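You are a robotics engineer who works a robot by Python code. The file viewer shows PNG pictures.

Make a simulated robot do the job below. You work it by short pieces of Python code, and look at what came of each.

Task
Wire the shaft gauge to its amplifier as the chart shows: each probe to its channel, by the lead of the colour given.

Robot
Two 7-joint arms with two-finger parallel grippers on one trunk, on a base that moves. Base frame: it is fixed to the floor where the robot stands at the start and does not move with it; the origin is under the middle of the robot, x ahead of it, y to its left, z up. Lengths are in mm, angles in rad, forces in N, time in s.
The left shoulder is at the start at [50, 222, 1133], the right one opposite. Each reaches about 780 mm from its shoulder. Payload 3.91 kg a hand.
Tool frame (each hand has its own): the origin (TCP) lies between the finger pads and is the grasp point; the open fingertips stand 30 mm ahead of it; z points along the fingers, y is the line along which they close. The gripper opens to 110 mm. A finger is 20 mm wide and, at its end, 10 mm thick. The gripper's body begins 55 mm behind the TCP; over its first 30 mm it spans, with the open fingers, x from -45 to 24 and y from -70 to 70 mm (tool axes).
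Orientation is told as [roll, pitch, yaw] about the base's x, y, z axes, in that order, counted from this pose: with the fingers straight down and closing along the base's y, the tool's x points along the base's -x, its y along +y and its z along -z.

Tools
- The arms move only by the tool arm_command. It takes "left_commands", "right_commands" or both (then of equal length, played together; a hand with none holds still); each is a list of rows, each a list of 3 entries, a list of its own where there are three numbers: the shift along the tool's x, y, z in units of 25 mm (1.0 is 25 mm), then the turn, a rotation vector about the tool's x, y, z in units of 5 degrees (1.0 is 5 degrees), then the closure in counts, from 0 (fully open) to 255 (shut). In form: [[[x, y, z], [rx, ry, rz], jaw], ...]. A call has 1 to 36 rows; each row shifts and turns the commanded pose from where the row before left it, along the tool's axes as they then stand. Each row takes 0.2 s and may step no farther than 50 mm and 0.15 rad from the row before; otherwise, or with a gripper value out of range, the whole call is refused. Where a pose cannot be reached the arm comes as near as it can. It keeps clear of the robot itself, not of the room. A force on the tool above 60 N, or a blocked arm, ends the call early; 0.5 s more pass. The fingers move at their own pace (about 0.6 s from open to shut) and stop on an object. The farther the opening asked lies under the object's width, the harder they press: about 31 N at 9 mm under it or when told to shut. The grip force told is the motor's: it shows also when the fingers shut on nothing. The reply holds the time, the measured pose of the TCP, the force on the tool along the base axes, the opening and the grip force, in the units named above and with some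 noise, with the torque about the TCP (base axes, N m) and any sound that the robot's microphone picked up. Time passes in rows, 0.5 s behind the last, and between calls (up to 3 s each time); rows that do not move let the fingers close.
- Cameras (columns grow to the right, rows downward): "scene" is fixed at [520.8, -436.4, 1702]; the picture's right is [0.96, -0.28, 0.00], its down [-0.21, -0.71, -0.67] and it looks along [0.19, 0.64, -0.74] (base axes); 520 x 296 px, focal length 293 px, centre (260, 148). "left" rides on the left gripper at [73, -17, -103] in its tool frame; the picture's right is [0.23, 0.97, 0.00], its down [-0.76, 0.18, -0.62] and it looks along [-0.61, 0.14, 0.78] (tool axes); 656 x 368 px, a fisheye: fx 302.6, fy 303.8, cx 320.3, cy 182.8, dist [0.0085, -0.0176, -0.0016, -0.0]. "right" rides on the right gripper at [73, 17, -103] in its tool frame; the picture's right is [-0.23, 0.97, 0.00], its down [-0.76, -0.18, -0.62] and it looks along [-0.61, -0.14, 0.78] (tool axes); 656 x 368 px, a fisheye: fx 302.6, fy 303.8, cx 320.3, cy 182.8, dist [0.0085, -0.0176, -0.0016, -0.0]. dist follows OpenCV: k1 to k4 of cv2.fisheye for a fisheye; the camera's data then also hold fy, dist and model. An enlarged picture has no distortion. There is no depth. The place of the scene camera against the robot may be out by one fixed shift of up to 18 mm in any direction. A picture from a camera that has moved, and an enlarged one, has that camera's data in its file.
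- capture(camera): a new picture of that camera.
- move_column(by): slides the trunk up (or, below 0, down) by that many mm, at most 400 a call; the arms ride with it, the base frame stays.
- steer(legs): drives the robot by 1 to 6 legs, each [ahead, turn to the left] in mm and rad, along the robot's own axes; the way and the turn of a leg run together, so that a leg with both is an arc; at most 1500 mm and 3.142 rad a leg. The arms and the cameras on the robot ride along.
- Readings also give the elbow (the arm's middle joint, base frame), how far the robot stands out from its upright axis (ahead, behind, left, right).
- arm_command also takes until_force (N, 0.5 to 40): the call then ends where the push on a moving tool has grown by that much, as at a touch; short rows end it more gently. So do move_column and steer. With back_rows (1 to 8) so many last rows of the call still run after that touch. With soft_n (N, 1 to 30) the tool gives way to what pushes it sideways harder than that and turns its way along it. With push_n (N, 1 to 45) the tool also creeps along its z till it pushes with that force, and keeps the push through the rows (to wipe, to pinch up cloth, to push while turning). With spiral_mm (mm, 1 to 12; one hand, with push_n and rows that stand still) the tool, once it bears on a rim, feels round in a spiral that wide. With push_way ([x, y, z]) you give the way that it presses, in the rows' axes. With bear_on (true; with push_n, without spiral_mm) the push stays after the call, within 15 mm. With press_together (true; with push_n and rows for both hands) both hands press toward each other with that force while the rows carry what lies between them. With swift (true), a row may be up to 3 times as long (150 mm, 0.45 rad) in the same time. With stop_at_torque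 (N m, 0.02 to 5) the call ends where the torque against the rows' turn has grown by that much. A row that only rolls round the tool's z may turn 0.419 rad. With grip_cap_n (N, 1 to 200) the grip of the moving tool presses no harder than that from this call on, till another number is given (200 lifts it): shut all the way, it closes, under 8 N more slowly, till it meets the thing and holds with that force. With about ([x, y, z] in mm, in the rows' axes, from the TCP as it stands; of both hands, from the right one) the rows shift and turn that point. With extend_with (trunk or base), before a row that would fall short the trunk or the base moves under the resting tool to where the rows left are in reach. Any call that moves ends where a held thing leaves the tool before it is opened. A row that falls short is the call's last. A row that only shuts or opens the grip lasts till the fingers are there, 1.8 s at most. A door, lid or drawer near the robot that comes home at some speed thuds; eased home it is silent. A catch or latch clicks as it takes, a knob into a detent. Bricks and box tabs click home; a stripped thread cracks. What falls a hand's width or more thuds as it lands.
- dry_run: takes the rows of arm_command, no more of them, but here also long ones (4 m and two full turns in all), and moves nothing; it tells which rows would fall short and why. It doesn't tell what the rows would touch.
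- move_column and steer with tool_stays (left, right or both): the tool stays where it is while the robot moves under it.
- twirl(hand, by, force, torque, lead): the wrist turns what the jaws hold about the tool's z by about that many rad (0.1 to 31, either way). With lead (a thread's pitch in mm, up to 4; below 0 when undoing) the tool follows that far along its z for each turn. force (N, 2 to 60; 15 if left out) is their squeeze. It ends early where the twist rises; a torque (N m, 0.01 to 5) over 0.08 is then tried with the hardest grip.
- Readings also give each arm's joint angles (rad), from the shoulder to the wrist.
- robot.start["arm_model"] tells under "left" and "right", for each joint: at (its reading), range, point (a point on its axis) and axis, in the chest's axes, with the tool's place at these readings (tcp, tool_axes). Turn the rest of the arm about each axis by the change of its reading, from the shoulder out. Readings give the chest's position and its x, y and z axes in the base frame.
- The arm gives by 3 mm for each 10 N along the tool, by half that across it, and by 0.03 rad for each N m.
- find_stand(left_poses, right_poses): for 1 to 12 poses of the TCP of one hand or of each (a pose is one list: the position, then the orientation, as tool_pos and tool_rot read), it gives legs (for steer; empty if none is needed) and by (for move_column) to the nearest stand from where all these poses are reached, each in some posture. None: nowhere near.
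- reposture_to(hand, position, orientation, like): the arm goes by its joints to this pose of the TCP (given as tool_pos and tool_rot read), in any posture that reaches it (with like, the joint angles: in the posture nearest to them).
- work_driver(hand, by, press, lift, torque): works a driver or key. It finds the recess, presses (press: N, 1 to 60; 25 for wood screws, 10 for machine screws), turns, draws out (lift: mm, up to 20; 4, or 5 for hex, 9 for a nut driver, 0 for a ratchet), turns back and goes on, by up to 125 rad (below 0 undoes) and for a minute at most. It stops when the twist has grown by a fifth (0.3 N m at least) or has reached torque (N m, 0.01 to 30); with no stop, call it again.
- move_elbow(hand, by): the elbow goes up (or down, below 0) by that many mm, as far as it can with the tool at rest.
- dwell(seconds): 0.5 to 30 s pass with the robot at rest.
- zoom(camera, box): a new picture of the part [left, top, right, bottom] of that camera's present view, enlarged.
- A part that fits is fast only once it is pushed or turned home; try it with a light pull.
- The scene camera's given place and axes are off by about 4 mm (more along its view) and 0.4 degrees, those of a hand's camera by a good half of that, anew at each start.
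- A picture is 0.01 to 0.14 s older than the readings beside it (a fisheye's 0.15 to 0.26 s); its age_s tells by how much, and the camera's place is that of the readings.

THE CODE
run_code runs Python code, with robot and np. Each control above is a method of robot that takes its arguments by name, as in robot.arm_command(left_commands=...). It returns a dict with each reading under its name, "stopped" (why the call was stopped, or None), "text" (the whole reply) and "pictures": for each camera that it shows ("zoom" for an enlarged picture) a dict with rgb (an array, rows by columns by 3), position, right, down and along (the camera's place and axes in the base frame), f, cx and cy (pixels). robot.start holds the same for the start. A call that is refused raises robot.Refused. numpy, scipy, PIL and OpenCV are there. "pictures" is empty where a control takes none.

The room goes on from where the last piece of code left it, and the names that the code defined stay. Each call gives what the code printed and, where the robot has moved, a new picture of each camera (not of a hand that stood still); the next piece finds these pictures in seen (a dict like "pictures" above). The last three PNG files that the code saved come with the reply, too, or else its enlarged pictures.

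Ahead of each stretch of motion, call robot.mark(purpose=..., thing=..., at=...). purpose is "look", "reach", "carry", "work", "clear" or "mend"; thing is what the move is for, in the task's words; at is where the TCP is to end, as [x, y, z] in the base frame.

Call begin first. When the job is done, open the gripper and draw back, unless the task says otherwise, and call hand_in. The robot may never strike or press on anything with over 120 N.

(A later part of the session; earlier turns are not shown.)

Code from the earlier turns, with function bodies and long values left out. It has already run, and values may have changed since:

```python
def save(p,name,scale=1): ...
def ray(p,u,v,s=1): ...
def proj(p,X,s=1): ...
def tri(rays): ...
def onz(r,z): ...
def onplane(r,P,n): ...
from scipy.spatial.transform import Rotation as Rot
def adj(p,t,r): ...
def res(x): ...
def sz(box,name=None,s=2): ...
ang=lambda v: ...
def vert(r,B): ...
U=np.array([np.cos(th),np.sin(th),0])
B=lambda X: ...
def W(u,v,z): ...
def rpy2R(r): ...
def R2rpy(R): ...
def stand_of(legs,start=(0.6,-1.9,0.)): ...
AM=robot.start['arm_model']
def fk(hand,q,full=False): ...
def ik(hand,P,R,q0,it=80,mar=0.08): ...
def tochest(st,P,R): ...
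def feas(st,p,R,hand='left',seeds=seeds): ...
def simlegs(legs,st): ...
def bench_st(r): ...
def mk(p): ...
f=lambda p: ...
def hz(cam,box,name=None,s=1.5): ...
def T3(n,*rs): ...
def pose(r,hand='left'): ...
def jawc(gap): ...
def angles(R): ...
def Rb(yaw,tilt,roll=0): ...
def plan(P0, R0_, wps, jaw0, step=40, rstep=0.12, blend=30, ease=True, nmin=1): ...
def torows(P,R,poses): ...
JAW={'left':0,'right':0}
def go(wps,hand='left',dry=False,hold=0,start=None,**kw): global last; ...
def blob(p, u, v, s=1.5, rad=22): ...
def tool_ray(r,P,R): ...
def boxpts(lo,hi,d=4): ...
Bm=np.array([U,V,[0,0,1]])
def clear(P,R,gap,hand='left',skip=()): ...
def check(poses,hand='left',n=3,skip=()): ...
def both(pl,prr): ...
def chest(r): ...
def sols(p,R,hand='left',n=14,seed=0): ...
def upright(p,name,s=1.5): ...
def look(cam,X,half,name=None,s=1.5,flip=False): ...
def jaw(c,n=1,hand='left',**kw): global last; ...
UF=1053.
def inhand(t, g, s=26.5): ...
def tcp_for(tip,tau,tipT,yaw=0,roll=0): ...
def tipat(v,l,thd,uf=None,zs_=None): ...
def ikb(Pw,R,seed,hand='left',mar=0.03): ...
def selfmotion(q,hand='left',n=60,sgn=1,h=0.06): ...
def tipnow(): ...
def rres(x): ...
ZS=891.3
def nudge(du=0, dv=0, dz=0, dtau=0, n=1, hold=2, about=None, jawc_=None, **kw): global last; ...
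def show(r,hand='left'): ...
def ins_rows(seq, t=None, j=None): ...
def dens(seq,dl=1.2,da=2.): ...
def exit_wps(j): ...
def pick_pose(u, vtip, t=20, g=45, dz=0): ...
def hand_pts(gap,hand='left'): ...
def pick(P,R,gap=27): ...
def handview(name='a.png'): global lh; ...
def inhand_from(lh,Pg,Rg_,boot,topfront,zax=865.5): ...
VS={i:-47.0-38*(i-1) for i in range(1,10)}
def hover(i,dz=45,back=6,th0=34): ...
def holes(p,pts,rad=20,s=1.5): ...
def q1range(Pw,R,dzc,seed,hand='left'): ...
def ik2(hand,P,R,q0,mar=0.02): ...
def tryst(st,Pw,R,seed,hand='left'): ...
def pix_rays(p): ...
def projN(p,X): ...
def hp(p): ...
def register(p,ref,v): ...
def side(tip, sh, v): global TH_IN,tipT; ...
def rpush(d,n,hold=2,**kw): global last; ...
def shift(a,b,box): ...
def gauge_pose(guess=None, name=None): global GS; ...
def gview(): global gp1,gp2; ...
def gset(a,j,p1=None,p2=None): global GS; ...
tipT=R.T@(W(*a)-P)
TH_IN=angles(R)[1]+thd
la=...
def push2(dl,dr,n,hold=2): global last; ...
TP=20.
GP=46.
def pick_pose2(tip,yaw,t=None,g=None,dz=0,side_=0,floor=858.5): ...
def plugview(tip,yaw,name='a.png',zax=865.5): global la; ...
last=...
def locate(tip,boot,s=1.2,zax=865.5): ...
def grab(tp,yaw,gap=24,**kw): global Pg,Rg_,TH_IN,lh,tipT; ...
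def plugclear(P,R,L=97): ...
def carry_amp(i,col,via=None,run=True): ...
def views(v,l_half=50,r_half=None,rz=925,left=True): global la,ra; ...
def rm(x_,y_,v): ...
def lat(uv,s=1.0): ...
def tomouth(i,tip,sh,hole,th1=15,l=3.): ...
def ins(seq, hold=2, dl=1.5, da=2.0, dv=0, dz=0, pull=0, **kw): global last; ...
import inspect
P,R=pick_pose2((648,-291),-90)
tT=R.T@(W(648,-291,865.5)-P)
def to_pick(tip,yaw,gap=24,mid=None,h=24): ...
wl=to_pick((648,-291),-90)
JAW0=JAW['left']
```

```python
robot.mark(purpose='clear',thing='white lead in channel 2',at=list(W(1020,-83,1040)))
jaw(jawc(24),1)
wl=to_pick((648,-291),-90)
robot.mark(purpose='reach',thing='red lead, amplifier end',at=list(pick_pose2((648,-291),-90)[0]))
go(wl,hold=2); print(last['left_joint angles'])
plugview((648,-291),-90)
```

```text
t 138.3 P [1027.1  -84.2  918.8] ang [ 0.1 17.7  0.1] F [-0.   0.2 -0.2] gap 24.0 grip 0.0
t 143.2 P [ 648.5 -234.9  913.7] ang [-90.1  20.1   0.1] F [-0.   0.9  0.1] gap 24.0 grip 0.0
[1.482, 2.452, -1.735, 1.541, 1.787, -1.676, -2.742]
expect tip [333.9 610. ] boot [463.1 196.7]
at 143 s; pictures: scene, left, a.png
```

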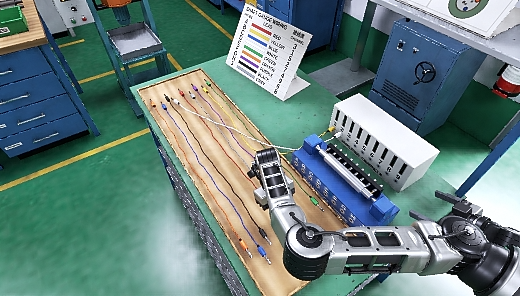

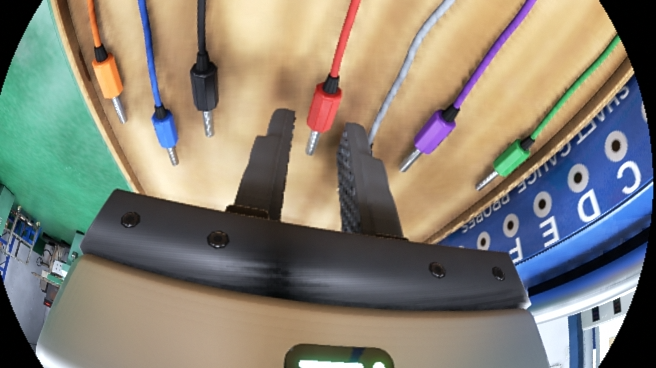

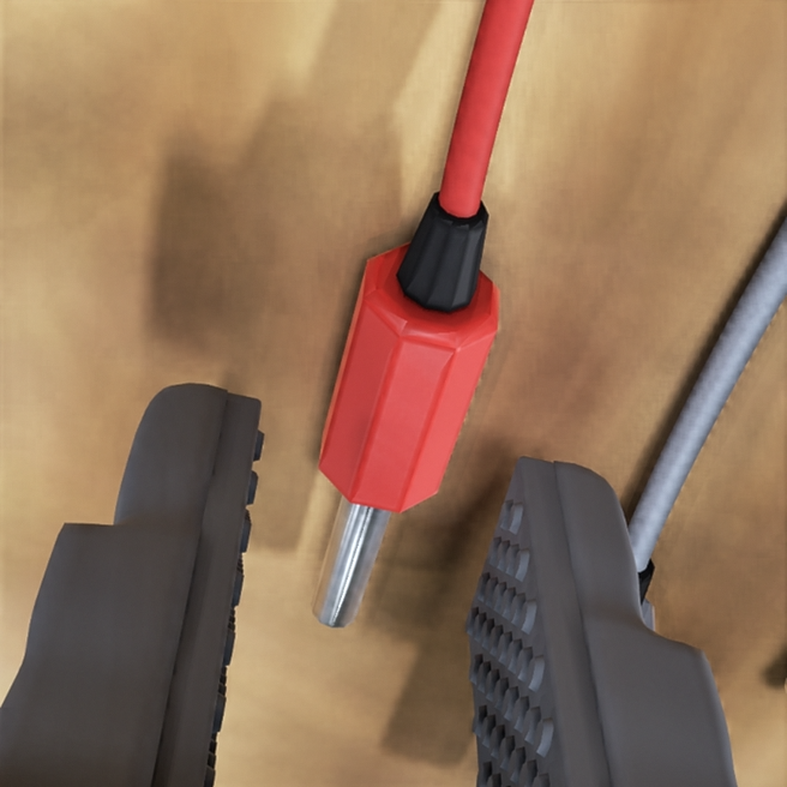

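```python
tp,yw=locate((331,617),(462,205))
grab(tp,yw,gap=24)
```

```text
tip [ 648.2 -291.9] yaw -90.2 len 67.7
t 144.2 P [ 648.4 -236.7  897.4] ang [-90.1  20.1   0.1] F [-0.2  0.3  0.6] gap 24.0 grip 0.0
t 146.0 P [ 648.  -238.7  890. ] ang [-90.   19.9  -0.2] F [-0.3 -0.1  0.9] gap 24.0 grip 0.0
    ["stopped in row 6 (left hand): the force on the tool changed by as much as was asked; the commanded pose now lies on the row's line, as far along as the tool got"]
t 146.8 P [ 648.  -238.7  890.1] ang [-90.   19.9  -0.2] F [-0.3  0.4  0.4] gap 13.0 grip 30.4
tipT [-41.7   0.   41.3] 19.881635491039553
at 147 s; pictures: scene, left, a.png
```

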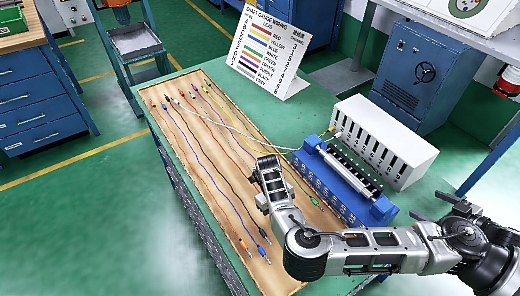

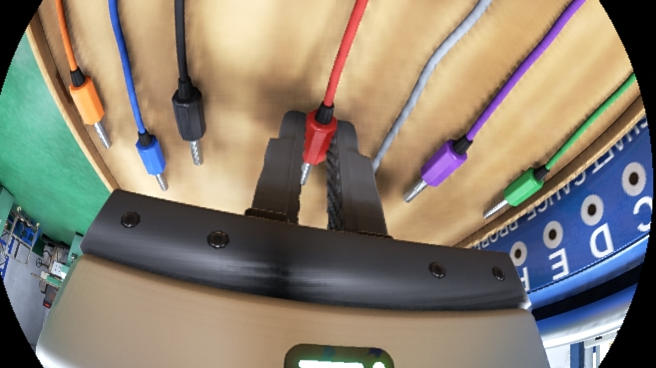

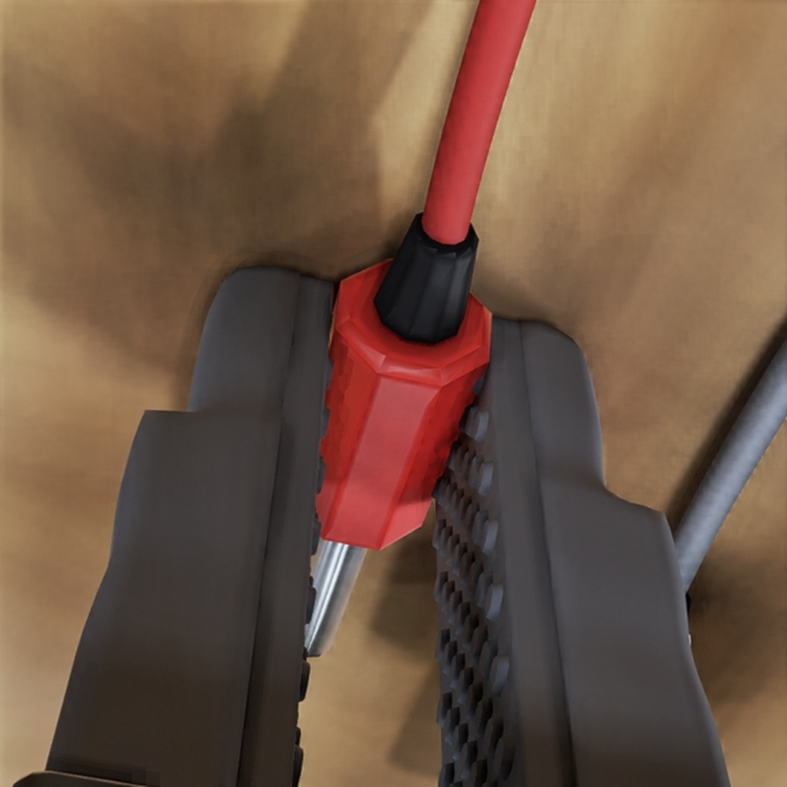

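```python
TH0=10
def carry_amp(i,col,via=None,run=True):
    v=VS[i]; Ph,Rh=hover(i,dz=14,back=9,th0=TH0); hb=B(Ph); P,R=pose(last); b=B(P); an=angles(R)
    wl=[(W(b[0],b[1]+6,b[2]+45),Rb(an[0],an[1]-3),255),
        (W(min(b[0]+70,770),(b[1]+v)/2+20,1035),Rb(an[0]/2,10),255),(W(880,v+5,1062),Rb(-4,6),255),(W(hb[0]-4,v,1050),Rh,255)]
    if via is not None: wl[1]=via
    wl+=[(Ph+W(0,0,30),Rh,255),(Ph,Rh,255)]
    pl2=plan(P,R,wl,255)
    check(pl2[1:]); print('plug',sorted(plugclear(p[0],p[1]) for p in pl2[2:])[:3])
    pl2+=[(*tcp_for(tipat(v,l,a),TH_IN-a,tipT),255) for l,a in [(0,TH0),(8,6),(18,3),(30,1)]]
    d=robot.dry_run(left_commands=torows(P,R,pl2)[:36])['text']; print(len(pl2),d)
    if 'every row' not in d or not run: return
    robot.mark(purpose='carry',thing=f'{col} lead to channel {i}',at=list(tcp_for(tipat(v,28,0),TH_IN,tipT)[0]))
    go(wl[:4]); go([(Ph,Rh,255)],step=28,hold=2); print(last['left_joint angles'],'tip',tipnow())
    views(v)
carry_amp(3,'red',run=False)
```

```text
clear [(27.3, 19, ('side', 'amp')), (31.4, 19, ('body', 'probes')), (35.9, 19, ('body', 'bar'))]
plug [(-4.5, 'gauge'), (7.6, 'gauge'), (9.7, 'amp')]
25 every row is in reach
at 147 s; pictures: scene
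```

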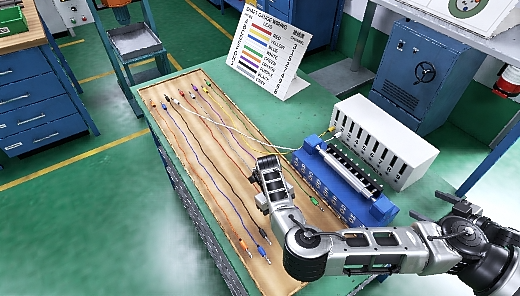

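```python
TH0=14
src=inspect.getsource(carry_amp).replace('dz=14,back=9','dz=15,back=7'); exec(src)
carry_amp(3,'red')
```

```text
clear [(21.0, 19, ('side', 'amp')), (36.7, 19, ('body', 'amp')), (39.7, 18, ('finger', 'amp'))]
plug [(2.1, 'gauge'), (6.9, 'amp'), (7.7, 'amp')]
25 every row is in reach
t 150.9 P [ 999.3 -123.4 1051. ] ang [-0.1  5.8  0.1] F [ 0.3 -0.2  0.1] gap 13.0 grip 30.9
t 152.7 P [ 997.  -120.8  943. ] ang [-0.2  5.9  0.1] F [ 0.6  1.3 -0.8] gap 13.0 grip 31.3
[0.707, 1.649, -0.806, 1.29, 1.71, -1.408, -0.583] tip [1042.8 -120.9  906.3]
reg [  0.9   4.  -15. ] right: tip [789.  364.1] hole [870.6 445.1] px/mm 6.0 | left hole [332.8 311.9]
at 153 s; pictures: scene, left, a.png, b.png
```

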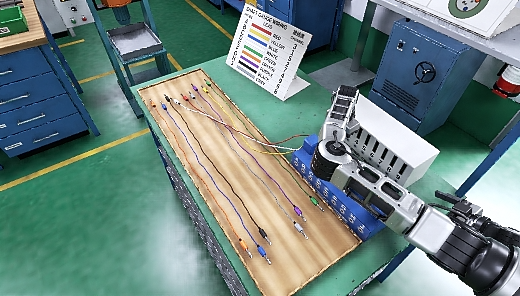

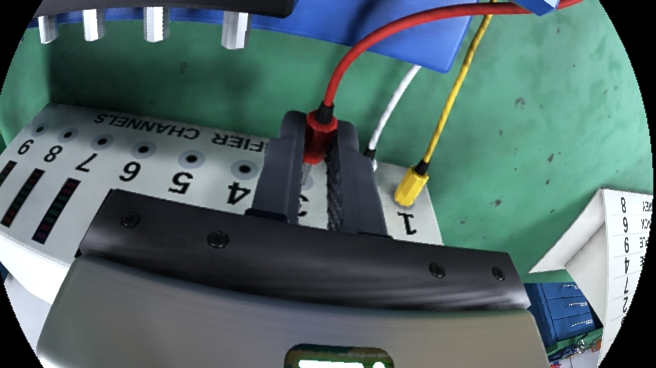

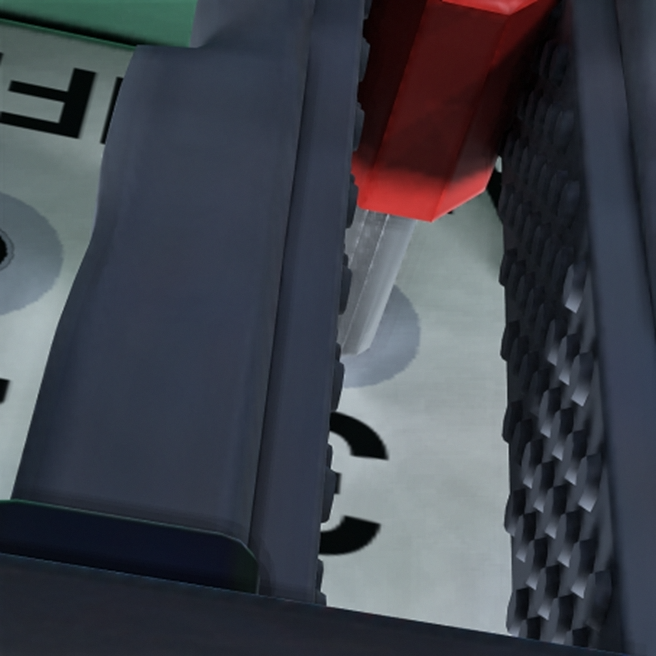

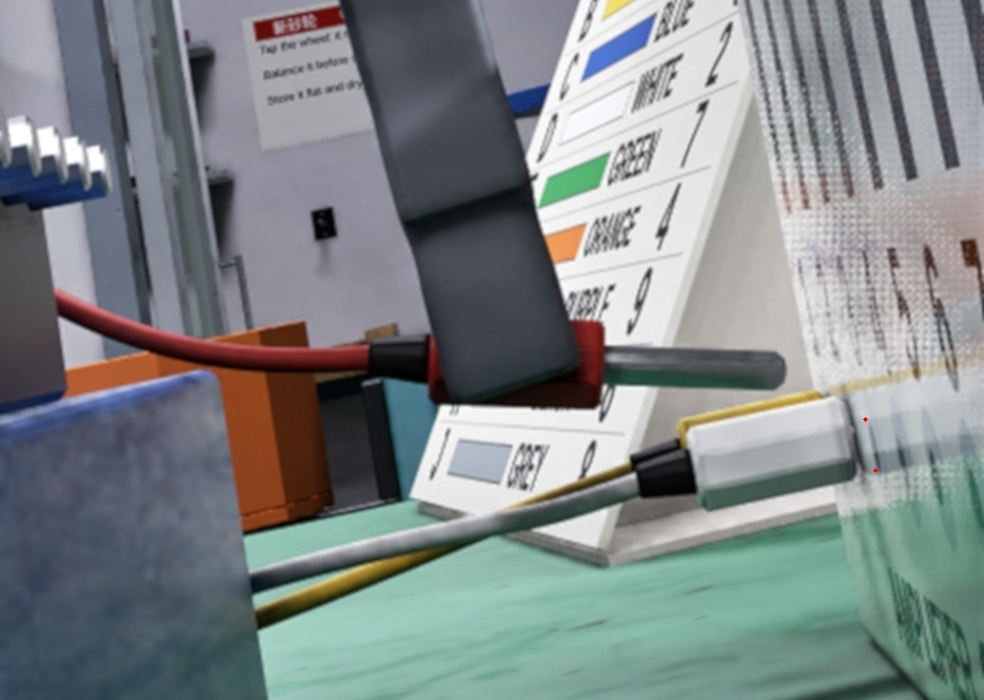

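```python
a,thd=side((786,371),(604,366),VS[3])
q=look('left',W(UF,VS[4]+6,ZS+2),72,'c.png',s=1.2)
for i in (4,5): 
    c=proj(q,W(UF+1.5,VS[i],ZS),1.2); print(i,c)
for p in [(419,335),(360,388),(400,372),(402,292)]: print(B(onplane(ray(la,*p,1.0),W(UF+1.5,0,0),U)))
P,R=pose(last); print('tip pred px',proj(la,P+R@tipT,1.0), B(P))
```

```text
tip [1041.9 -123.   905.3] pitch 13.3 t 19.2 tipT [-40.7   0.   42.1]
4 [381.1 391. ]
5 [ 83.2 337.5]
[1054.5 -113.7  892.4]
[1054.5 -119.5  901.6]
[1054.5 -115.5  898.3]
[1054.5 -115.8  886.3]
tip pred px [367.4 324. ] [ 997.  -120.8  943. ]
at 153 s; pictures: c.png
```

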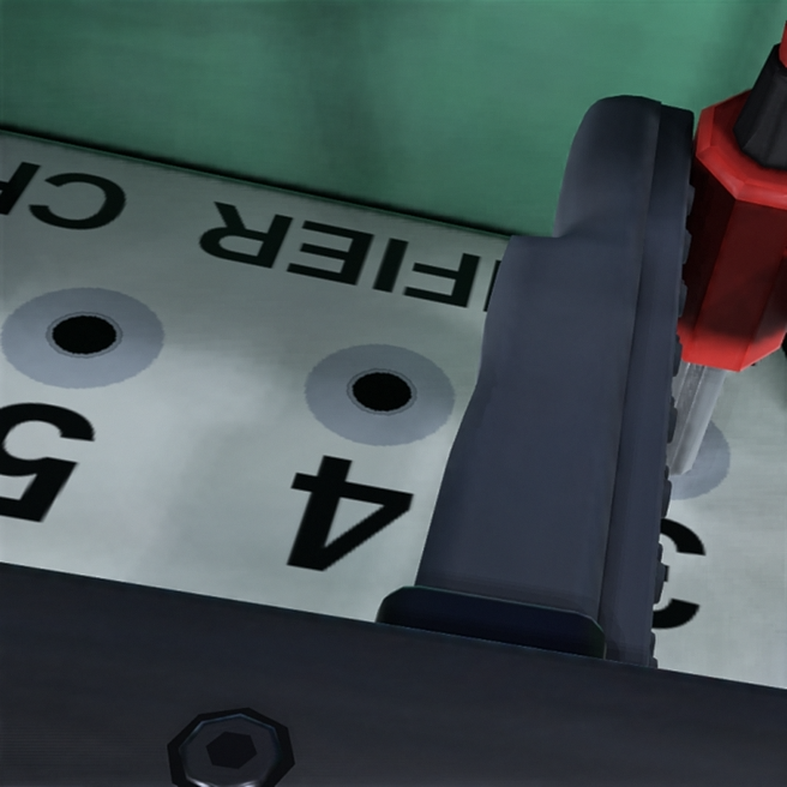

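```python
def piny(p,pts,s=1.0,rad=3.0,sgn=1):
    P,R=pose(last); aT=np.array([-np.cos(np.radians(TH_IN)),0,np.sin(np.radians(TH_IN))]); out=[]
    for uv in pts:
        o,d=ray(p,*uv,s); o=R.T@(o-P); d=R.T@d; n=np.cross(d,aT); n/=np.linalg.norm(n); n*=np.sign(n[1])
        # n.(o - (tipT + y e)) = sgn*rad
        out.append(round(float((n@(o-tipT)-sgn*rad)/n[1]),2))
    return out
print(piny(la,[(370,346),(391,285),(413,224)]))
P,R=pose(last); print(R.T@(W(UF+1.5,VS[3],ZS)-P))
```

```text
[-2.13, -2.14, -2.06]
[-51.9  -2.   57.3]
at 153 s; pictures: none, as the robot has not moved
```

```python
def mouth(i,a,thd,dv,th1=10,l=3.):
    nudge(du=UF-l*np.cos(np.radians(th1))-a[0],dv=dv,dz=ZS+l*np.sin(np.radians(th1))-a[2],dtau=thd-th1,n=4,hold=2,until_force=5)
    views(VS[i])
mouth(3,a,thd,-0.1)
```

```text
t 154.1 P [1004.7 -122.   926.2] ang [ 0.4  8.9 -0.3] F [0.  0.1 0.7] gap 13.0 grip 31.5
   tip [1051.5 -121.9  891. ] T [0.02, 0.02, -0.02]
reg [  0.9   4.  -14. ] right: tip [860.6 450.2] hole [870.1 446.5] px/mm 6.0 | left hole [333.4 305.4]
at 154 s; pictures: scene, left, a.png, b.png
```

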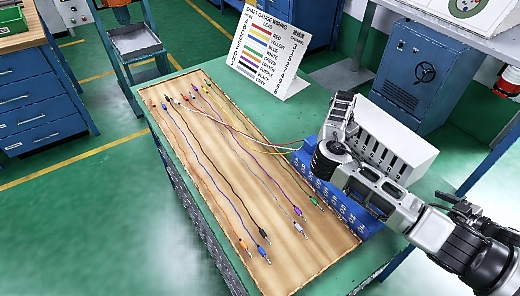

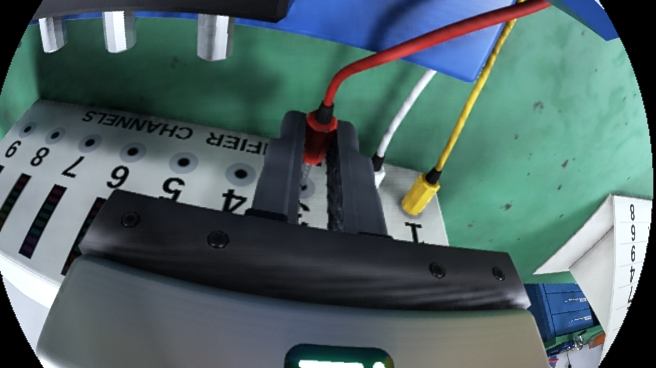

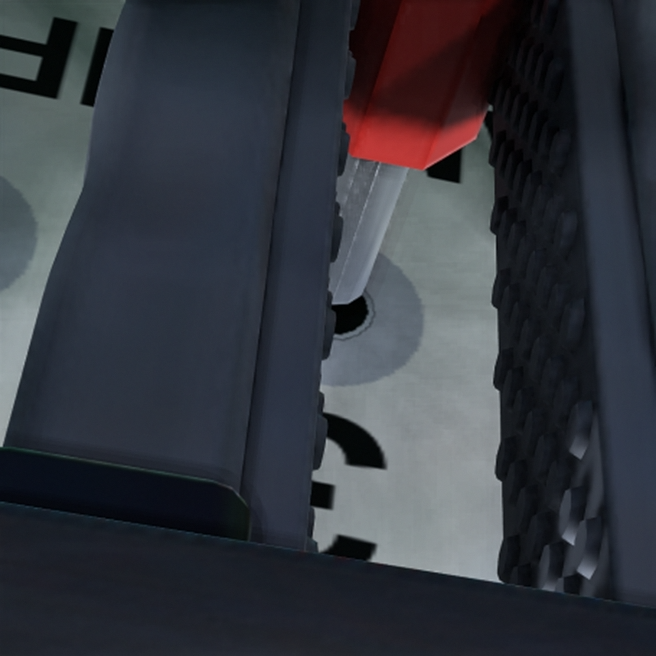

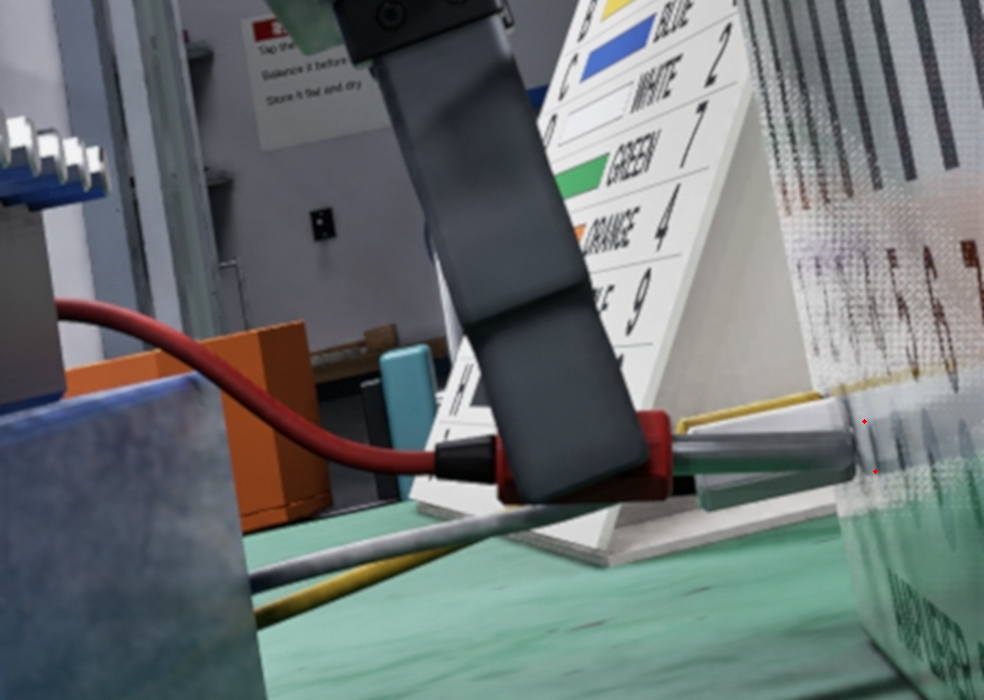

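```python
a,thd=side((854,450),(672,455),VS[3])
print(piny(la,[(366,290),(386,230),(408,172)]))
P,R=pose(last)
for p in [(370,316),(375,316),(423,316),(345,336),(345,386)]:
    X=onplane(ray(la,*p,1.0),W(UF+1.5,0,0),U); print(p,B(X),R.T@(X-P))
```

```text
tip [1050.3 -123.   891.3] pitch 10.4 t 19.4 tipT [-39.6   0.   41.6]
[-1.46, -1.52, -1.35]
(370, 316) [1054.5 -119.3  891.8] [-43.9   2.6  41.7]
(375, 316) [1054.5 -118.8  891.7] [-43.9   3.1  41.8]
(423, 316) [1054.5 -114.1  890.5] [-43.7   7.8  43. ]
(345, 336) [1054.5 -121.5  894.9] [-44.3   0.3  38.7]
(345, 386) [1054.5 -121.   901. ] [-45.3   0.8  32.6]
at 154 s; pictures: none, as the robot has not moved
```

```python
robot.mark(purpose='work',thing='red lead into channel 3',at=list(W(1030,-123,919)))
ins([(-2.8,10.4,9),(4,9,10.4),(8,6,13.4),(13,3,16.4),(19,1.2,17.8),(39,0.6,18.2)],dz=0.4,hold=0,until_force=14)
```

```text
t 159.0 P [1021.5 -122.3  917.8] ang [ 0.  17.7  0.2] F [-3.6  1.6  2.1] gap 13.0 grip 31.0
    ["stopped in row 22 (left hand): the force on the tool changed by as much as was asked; the commanded pose now lies on the row's line, as far along as the tool got"]
   tip [1071.8 -122.1  890.3] T [0.07, -0.08, 0.04] 30
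at 159 s; pictures: scene, left
```

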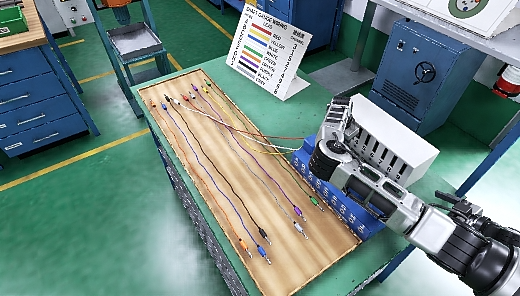

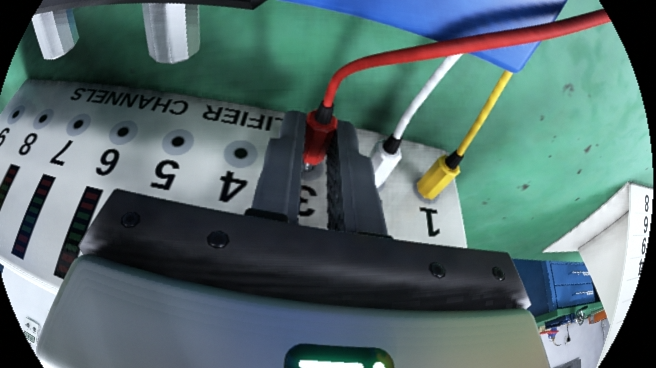

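```python
views(VS[3]); print(last['text'])
```

```text
reg [  0.9   2.  -14. ] right: tip [980.7 428.4] hole [867.4 447.2] px/mm 6.0 | left hole [331.7 304.6]
time: 159.0
left_tool_pos: [1011.4, 188.3, 917.8]
left_tool_rot: [0.003, -0.309, 0.304]
left_wrist_force: [-3.9, 0.5, 2.1]
left_wrist_torque: [0.09, -0.06, 0.04]
left_finger_gap: 13.0
left_grip_force: 31.0
left_joint angles: [0.672, 1.689, -0.932, 1.318, 1.916, -1.094, -0.658]
left_elbow: [794.7, -60.7, 1161.5]
right_tool_pos: [1117.0, -159.9, 950.2]
right_tool_rot: [-0.011, -1.137, 1.886]
right_wrist_force: [-0.3, 0.1, 0.3]
right_wrist_torque: [0.01, -0.01, 0.0]
right_finger_gap: 110.1
right_grip_force: 0.0
right_joint angles: [1.121, -0.093, -1.627, 1.838, -2.796, 0.784, -2.255]
right_elbow: [1380.6, -521.2, 1003.6]
left joints allow a turn about the tool's z of: [2.269, -3.665]
trunk travel left (down, up): [-379.0, 103.0]
robot x, y, heading: [1022.4, -530.2, 0.544]
stands out: [388.0, 293.0, 691.0, 293.0]
chest position: [1019.6, -531.9, 1135.9]
chest axes: [[0.858, 0.5136, 0.0004], [-0.5136, 0.858, -0.0001], [-0.0005, -0.0001, 1.0]]
stopped in row 22 (left hand): the force on the tool changed by as much as was asked; the commanded pose now lies on the row's line, as far along as the tool got
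at 159 s; pictures: a.png, b.png
```

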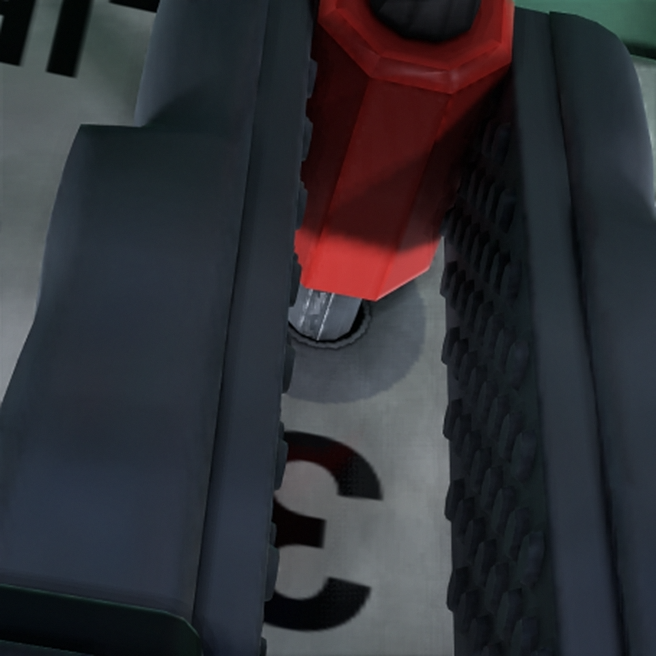

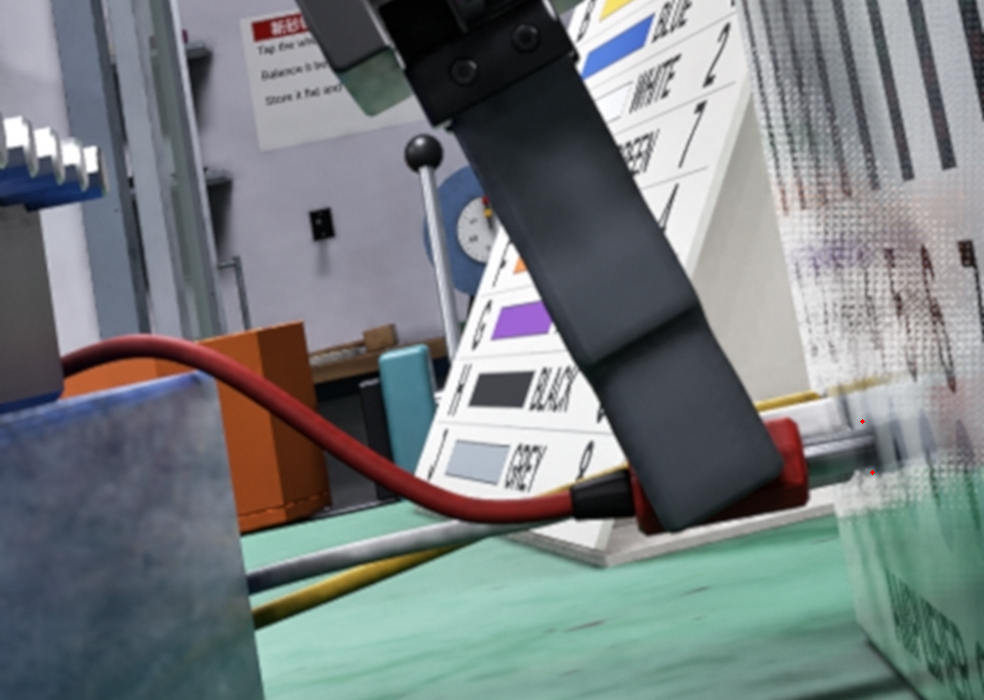

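```python
nudge(du=19,dz=0.5,n=10,hold=0,until_force=18)
if 'snap' in last['text']: nudge(du=-3,n=2); views(VS[3])
```

```text
t 161.1 P [1022.1 -121.3  917.1] ang [-0.  17.5  0.1] F [-4.3  1.9  0.8] gap 13.0 grip 31.2
    ["stopped in row 8 (left hand): the force on the tool changed by as much as was asked; the commanded pose now lies on the row's line, as far along as the tool got"]
   tip [1072.4 -121.3  889.4] T [0.06, -0.03, -0.03]
at 161 s; pictures: scene
```

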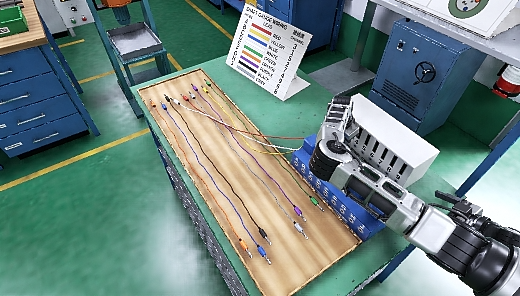

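```python
views(VS[3])
for p in [(643,533),(808,503),(572,503),(632,492),(808,459),(868,447)]: print(p,rm(*p,VS[3]))
P,R=pose(last)
for t in (17.5,19,20,21):
    for l in (19,29):
        Pq,Rq=tcp_for(tipat(VS[3],l,0),t,tipT); print(t,l,B(Pq),clear(Pq,Rq,13)[:3])
r=robot.dwell(seconds=0.5); last=r; print(Bm@np.array(r['left_mean force']),Bm@np.array(r['left_wrist_torque']))
```

```text
reg [  0.9   1.  -13. ] right: tip [982.7 434.5] hole [865.9 448.5] px/mm 6.0 | left hole [331.4 305.8]
(643, 533) [1015.3 -123.   886.1]
(808, 503) [1042.1 -123.   885. ]
(572, 503) [1005.  -123.   892.9]
(632, 492) [1014.7 -123.   892.5]
(808, 459) [1043.4 -123.   891.6]
(868, 447) [1053.3 -123.   891.4]
17.5 19 [1021.7 -123.   919. ] [(4.4, 'cam', 'blkL'), (7.2, 'side', 'amp'), (12.7, 'finger', 'amp')]
17.5 29 [1031.7 -123.   919. ] [(-2.8, 'side', 'amp'), (2.7, 'finger', 'amp'), (10.0, 'cam', 'blkL')]
19 19 [1021.  -123.   917.7] [(0.6, 'cam', 'blkL'), (9.7, 'side', 'amp'), (9.9, 'cam', 'shaft')]
19 29 [1031.  -123.   917.7] [(-0.3, 'side', 'amp'), (2.7, 'finger', 'amp'), (5.4, 'cam', 'blkL')]
20 19 [1020.6 -123.   916.8] [(0.6, 'cam', 'blkL'), (6.5, 'cam', 'shaft'), (11.1, 'cam', 'bar')]
20 29 [1030.6 -123.   916.8] [(1.4, 'side', 'amp'), (2.8, 'finger', 'amp'), (3.1, 'cam', 'blkL')]
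21 19 [1020.1 -123.   915.9] [(-0.4, 'cam', 'blkL'), (3.2, 'cam', 'shaft'), (9.5, 'cam', 'bar')]
21 29 [1030.1 -123.   915.9] [(1.8, 'cam', 'blkL'), (2.8, 'finger', 'amp'), (3.0, 'side', 'amp')]
[-3.6  2.3  0.4] [0.1 0.  0.1]
at 162 s; pictures: scene, a.png, b.png
```

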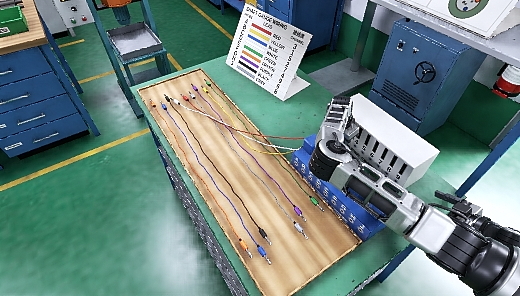

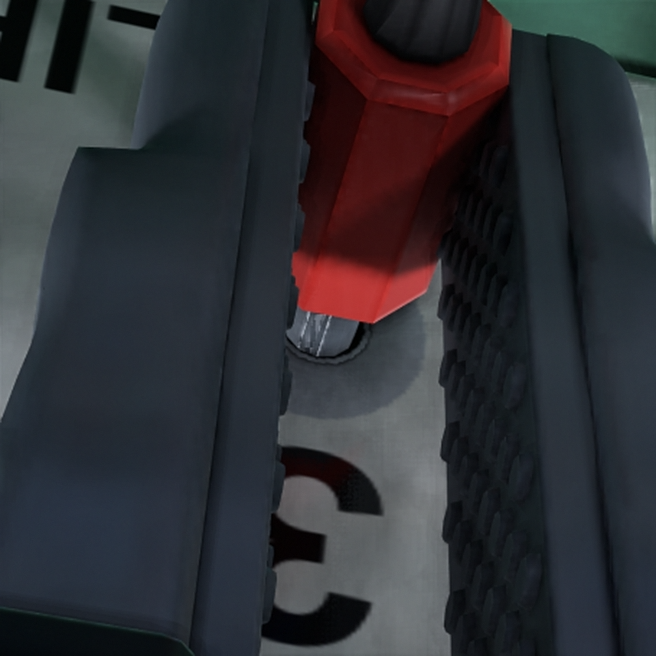

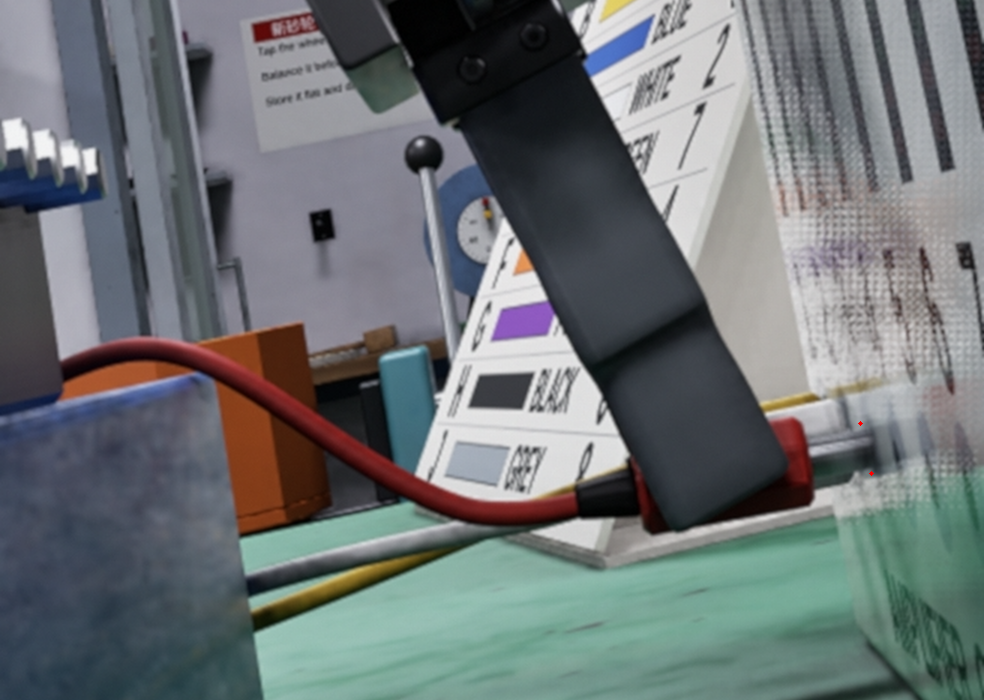

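```python
def rel(steps,hand='left',hold=0,**kw):
    # steps: list of (du,dv,dz,dtilt,n); relative moves of the commanded pose in bench axes, tilting about the plug's body
    global last
    P,R=pose(last,hand); P0,R0_=P,R; poses=[]; ab=np.array([0,0,26.]); j=JAW[hand]
    for du,dv,dz,dt,n in steps:
        for i in range(n):
            Rn=R@Rot.from_euler('y',-np.radians(dt/n)).as_matrix(); P=P+R@ab+W(du,dv,dz)/n-Rn@ab; R=Rn; poses.append((P,R,j))
    last=robot.arm_command(**{hand+'_commands':torows(P0,R0_,poses)+[[[0,0,0],[0,0,0],j]]*hold},**kw); show(last,hand)
    print('   T',[round(float(x),2) for x in Bm@np.array(last[hand+'_wrist_torque'])])
rel([(-1,1.3,-1.8,0.5,2),(20,0,0,0,10)],until_force=18)
if 'snap' in last['text']: nudge(du=-3,n=2)
views(VS[3])
```

```text
t 164.7 P [1031.3 -119.9  917.1] ang [-0.3 18.7 -0.1] F [-5.9  0.1  1.9] gap 13.0 grip 31.2
    ['heard: snap', "stopped in row 12 (left hand): the force on the tool changed by as much as was asked; the commanded pose now lies on the row's line, as far along as the tool got"]
   T [0.02, -0.11, -0.06]
t 165.6 P [1031.3 -120.   917.1] ang [-0.2 18.7 -0.1] F [ 1.2 -0.2  2.8] gap 13.0 grip 30.8
   tip [1082.2 -120.3  890.5] T [-0.04, -0.11, -0.02]
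reg [ 0.8  3.  -7. ] right: tip [1043.2  423.8] hole [870.2 458. ] px/mm 6.0 | left hole [331.7 306.4]
at 166 s; pictures: scene, left, a.png, b.png
```

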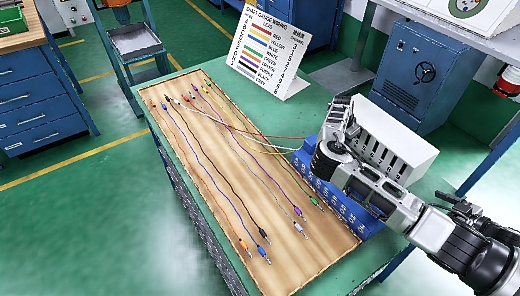

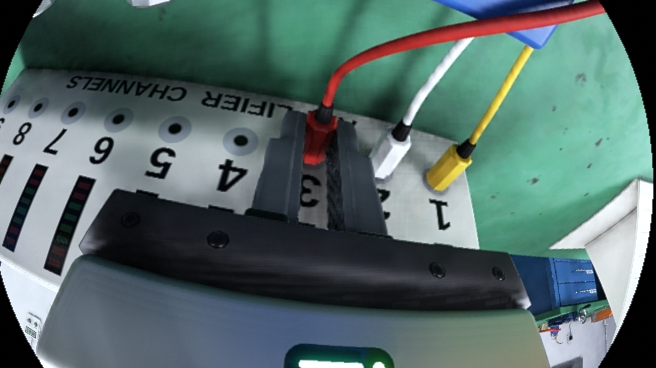

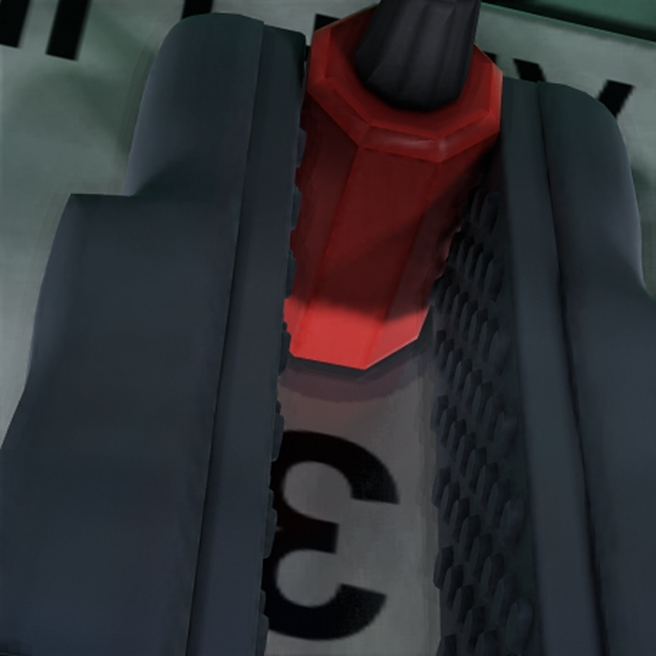

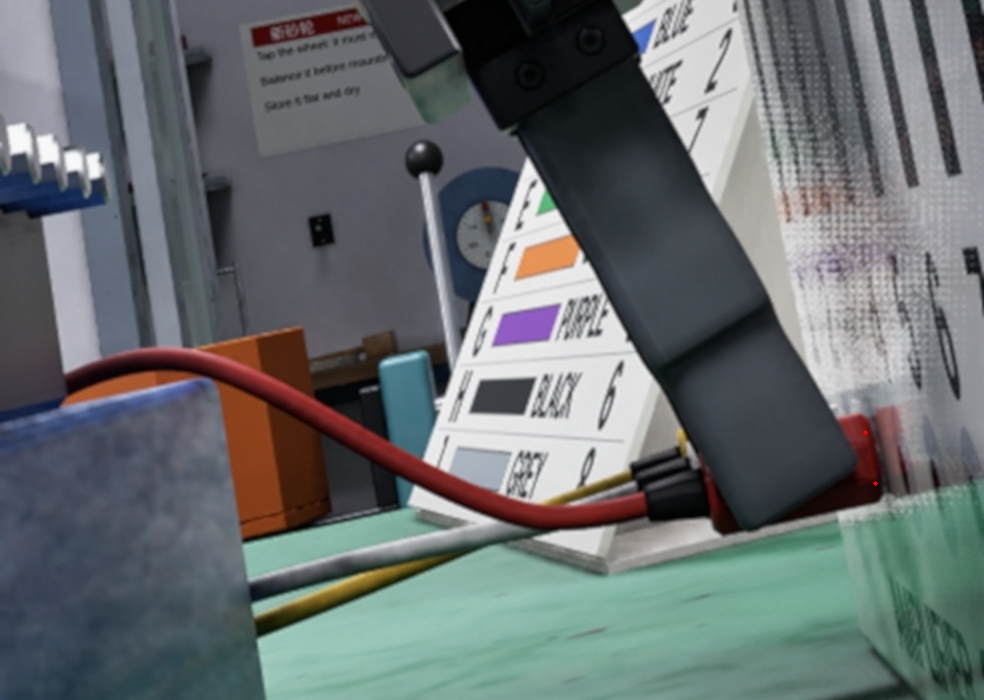

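```python
print(bench_st(last), np.degrees(bench_st(last)[2]))
tT=np.array([-41,0,42.])
seedp=[1.482,2.452,-1.735,1.541,1.787,-1.676,-2.742]; seeds=[0.672,1.689,-0.932,1.318,1.916,-1.094,-0.658]
print(np.round(AM['left']['range'],2).tolist())
picks={'orange':(513,-291),'blue':(547,-336),'black':(581,-291),'green':(784.5,-291.5),'grey':(683,-336),'purple':(716.5,-291.5)}
h=np.radians(13.8)
for back in (0,60,100,140):
    st=(817-back*np.cos(h),-811-back*np.sin(h),13.8,1134); print('back',back,np.round(st))
    for c,t in picks.items():
        P,R=pick_pose2(t,-90); print('  ',c,tryst(st,P,R,seedp))
    for i in (4,6,9):
        P,R=tcp_for(tipat(VS[i],30,0),19,tT); print('  ',i,tryst(st,P,R,seeds), tryst(st,P+W(-30,0,130),Rb(0,6),seeds)[1])
    P,R=pose(last,'right'); print('   right',tryst(st,P,R,last['right_joint angles'],'right'))
```

```text
[ 817.3 -811.3    0.2] 13.797625527577823
[[-1.15, 2.97], [-0.4, 2.57], [-2.57, 2.57], [0.03, 2.51], [-2.86, 2.86], [-2.01, 2.01], [-3.0, 3.0]]
back 0 [ 817. -811.   14. 1134.]
   orange ([1.57, 2.55, -1.79, 1.31, 1.61, -1.7, -2.98], np.float64(36.7))
   blue ([1.25, 2.55, -1.96, 1.5, 1.94, -1.41, -2.98], np.float64(20.7))
   black ([1.37, 2.46, -1.87, 1.38, 1.88, -1.53, -2.98], np.float64(0.0))
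   green ([1.28, 2.19, -1.71, 1.69, 1.95, -1.43, -2.41], np.float64(0.0))
   grey ([1.14, 2.46, -1.82, 1.8, 2.0, -1.3, -2.66], np.float64(0.0))
   purple ([1.28, 2.31, -1.77, 1.64, 1.95, -1.44, -2.59], np.float64(0.0))
   4 ([0.75, 1.75, -1.02, 1.52, 1.89, -1.02, -0.51], np.float64(0.0)) 0.0
   6 ([0.74, 1.86, -1.05, 1.86, 1.78, -0.91, -0.24], np.float64(0.0)) 0.0
   9 ([0.73, 1.89, -1.03, 2.28, 1.49, -0.89, 0.25], np.float64(0.0)) 0.0
   right ([1.1, -0.09, -1.6, 1.85, -2.79, 0.81, -2.28], np.float64(0.0))
back 60 [ 759. -825.   14. 1134.]
   orange ([1.68, 2.48, -1.75, 1.29, 1.57, -1.79, -2.98], np.float64(3.2))
   blue ([1.19, 2.5, -1.91, 1.59, 2.01, -1.36, -2.91], np.float64(0.0))
   black ([1.33, 2.37, -1.83, 1.45, 1.92, -1.5, -2.83], np.float64(0.0))
   green ([1.27, 2.02, -1.65, 1.62, 1.96, -1.45, -2.3], np.float64(0.0))
   grey ([1.22, 2.34, -1.75, 1.81, 1.96, -1.37, -2.48], np.float64(0.0))
   purple ([1.3, 2.17, -1.72, 1.62, 1.95, -1.46, -2.46], np.float64(0.0))
   4 ([0.8, 1.5, -0.86, 1.32, 1.69, -1.2, -0.48], np.float64(0.0)) 0.0
   6 ([0.71, 1.63, -0.87, 1.68, 1.66, -1.08, -0.19], np.float64(0.0)) 0.0
   9 ([0.7, 1.65, -0.87, 2.09, 1.46, -1.07, 0.25], np.float64(0.0)) 0.0
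   right ([1.22, -0.05, -1.61, 1.7, -2.63, 0.62, -2.35], np.float64(0.0))
back 100 [ 720. -835.   14. 1134.]
   orange ([1.38, 2.37, -1.85, 1.33, 1.9, -1.55, -2.93], np.float64(0.0))
   blue ([1.22, 2.45, -1.85, 1.63, 1.98, -1.39, -2.79], np.float64(0.0))
   black ([1.34, 2.3, -1.8, 1.47, 1.93, -1.51, -2.73], np.float64(0.0))
   green ([1.26, 1.91, -1.6, 1.55, 1.97, -1.46, -2.25], np.float64(0.0))
   grey ([1.26, 2.24, -1.71, 1.79, 1.95, -1.4, -2.38], np.float64(0.0))
   purple ([1.29, 2.07, -1.68, 1.58, 1.96, -1.46, -2.39], np.float64(0.0))
   4 ([0.94, 1.33, -0.87, 1.14, 1.56, -1.3, -0.5], np.float64(0.0)) 0.0
   6 ([0.85, 1.45, -0.89, 1.53, 1.56, -1.2, -0.2], np.float64(0.0)) 0.0
   9 ([0.81, 1.48, -0.89, 1.95, 1.41, -1.2, 0.22], np.float64(0.0)) 0.0
   right ([1.32, -0.05, -1.67, 1.58, -2.51, 0.47, -2.38], np.float64(0.0))
back 140 [ 681. -844.   14. 1134.]
   orange ([1.37, 2.31, -1.82, 1.37, 1.91, -1.54, -2.83], np.float64(0.0))
   blue ([1.25, 2.39, -1.8, 1.65, 1.96, -1.42, -2.68], np.float64(0.0))
   black ([1.34, 2.22, -1.77, 1.47, 1.93, -1.51, -2.65], np.float64(0.0))
   green ([1.25, 1.79, -1.55, 1.46, 1.97, -1.48, -2.21], np.float64(0.0))
   grey ([1.27, 2.13, -1.67, 1.75, 1.95, -1.41, -2.3], np.float64(0.0))
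   purple ([1.27, 1.96, -1.63, 1.52, 1.97, -1.47, -2.33], np.float64(0.0))
   4 ([1.08, 1.15, -0.87, 0.92, 1.44, -1.36, -0.57], np.float64(0.0)) 0.0
   6 ([0.94, 1.29, -0.88, 1.36, 1.47, -1.3, -0.24], np.float64(0.0)) 0.0
   9 ([0.94, 1.34, -0.96, 1.8, 1.38, -1.27, 0.18], np.float64(0.0)) 0.0
   right ([1.44, -0.08, -1.78, 1.44, -2.36, 0.3, -2.39], np.float64(0.0))
at 166 s; pictures: none, as the robot has not moved
```

```python
rel([(-2.5,0,0,0,2)],hold=2)
robot.mark(purpose='clear',thing='red lead in channel 3',at=list(W(1020,-120,1045)))
jaw(jawc(24),1)
wl=exit_wps(jawc(24)); wl[-1]=(wl[-1][0]+W(0,0,15),wl[-1][1],wl[-1][2])
go(wl)
robot.mark(purpose='reach',thing='orange lead, amplifier end',at=list(pick_pose2((513,-291),-90)[0]))
last=robot.steer(legs=[[-115,0]],tool_stays='right'); show(last); show(last,'right'); print(bench_st(last))
def from_top(tip,yaw,gap=24,h=24):
    Pp,Rp=pick_pose2(tip,yaw); pb=B(Pp); j=jawc(gap); P,R=pose(last); b=B(P)
    return [(W(min(pb[0]+120,770),(b[1]+pb[1])/2,1035),Rb(yaw*0.5,12),j),(Pp+W(0,4,h+40),Rp,j),(Pp+W(0,0,h),Rp,j)]
wl=from_top((513,-291),-90); check(plan(*pose(last),wl,jawc(24))); go(wl,dry=True)
```

```text
t 166.5 P [1030.  -121.5  916.4] ang [-0.4 19.4 -0.3] F [ 8.8 -0.2  0.8] gap 13.0 grip 30.5
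   T [0.01, -0.22, -0.05]
t 167.9 P [1029.9 -121.4  916.4] ang [-0.4 19.4 -0.3] F [-0.7 -0.4  0.3] gap 23.8 grip 0.0
t 169.3 P [1018.3 -122.1 1055.4] ang [ 0.7  9.2 -0. ] F [-0.9 -0.  -0.1] gap 23.8 grip 0.1
t 172.2 P [ 908.2 -147.7 1056.4] ang [0.8 9.2 0.2] F [0.1 0.5 0. ] gap 23.8 grip 0.0
t 172.2 P [1019.9 -484.7  948.7] ang [90.8 65.  -0.6] F [ 0.1  0.3 -0.2] gap 110.1 grip 0.0
[ 705.5 -835.6    0.2]
clear [(14.7, 16, ('finger', 'rimF')), (23.2, 16, ('finger', 'tray')), (29.7, 16, ('finger', 'table'))]
17 every row is in reach
at 172 s; pictures: scene, left
```

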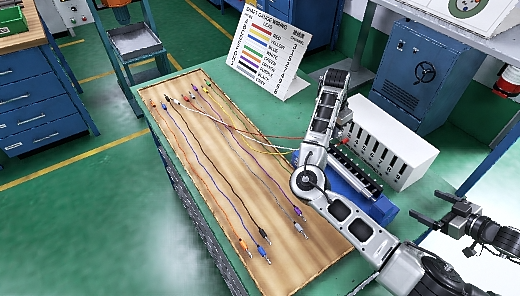

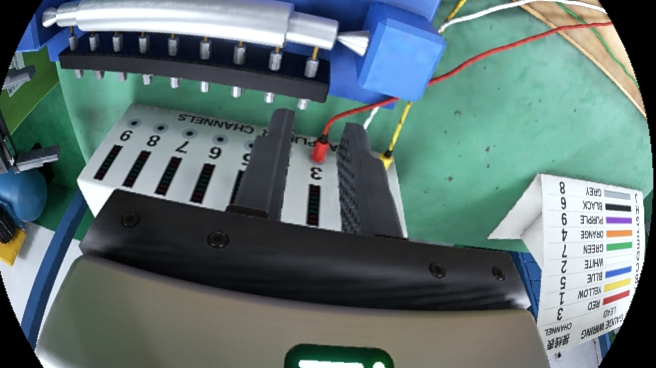

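```python
go(wl,hold=2); print(last['left_joint angles'])
plugview((513,-291),-90)
```

```text
t 176.2 P [ 513.  -235.1  914. ] ang [-90.3  19.9   0.2] F [ 0.6 -0.9 -0.6] gap 23.8 grip 0.1
[1.415, 2.375, -1.763, 1.354, 1.843, -1.641, -2.88]
expect tip [339.2 611. ] boot [461.6 194.8]
at 176 s; pictures: scene, left, a.png
```

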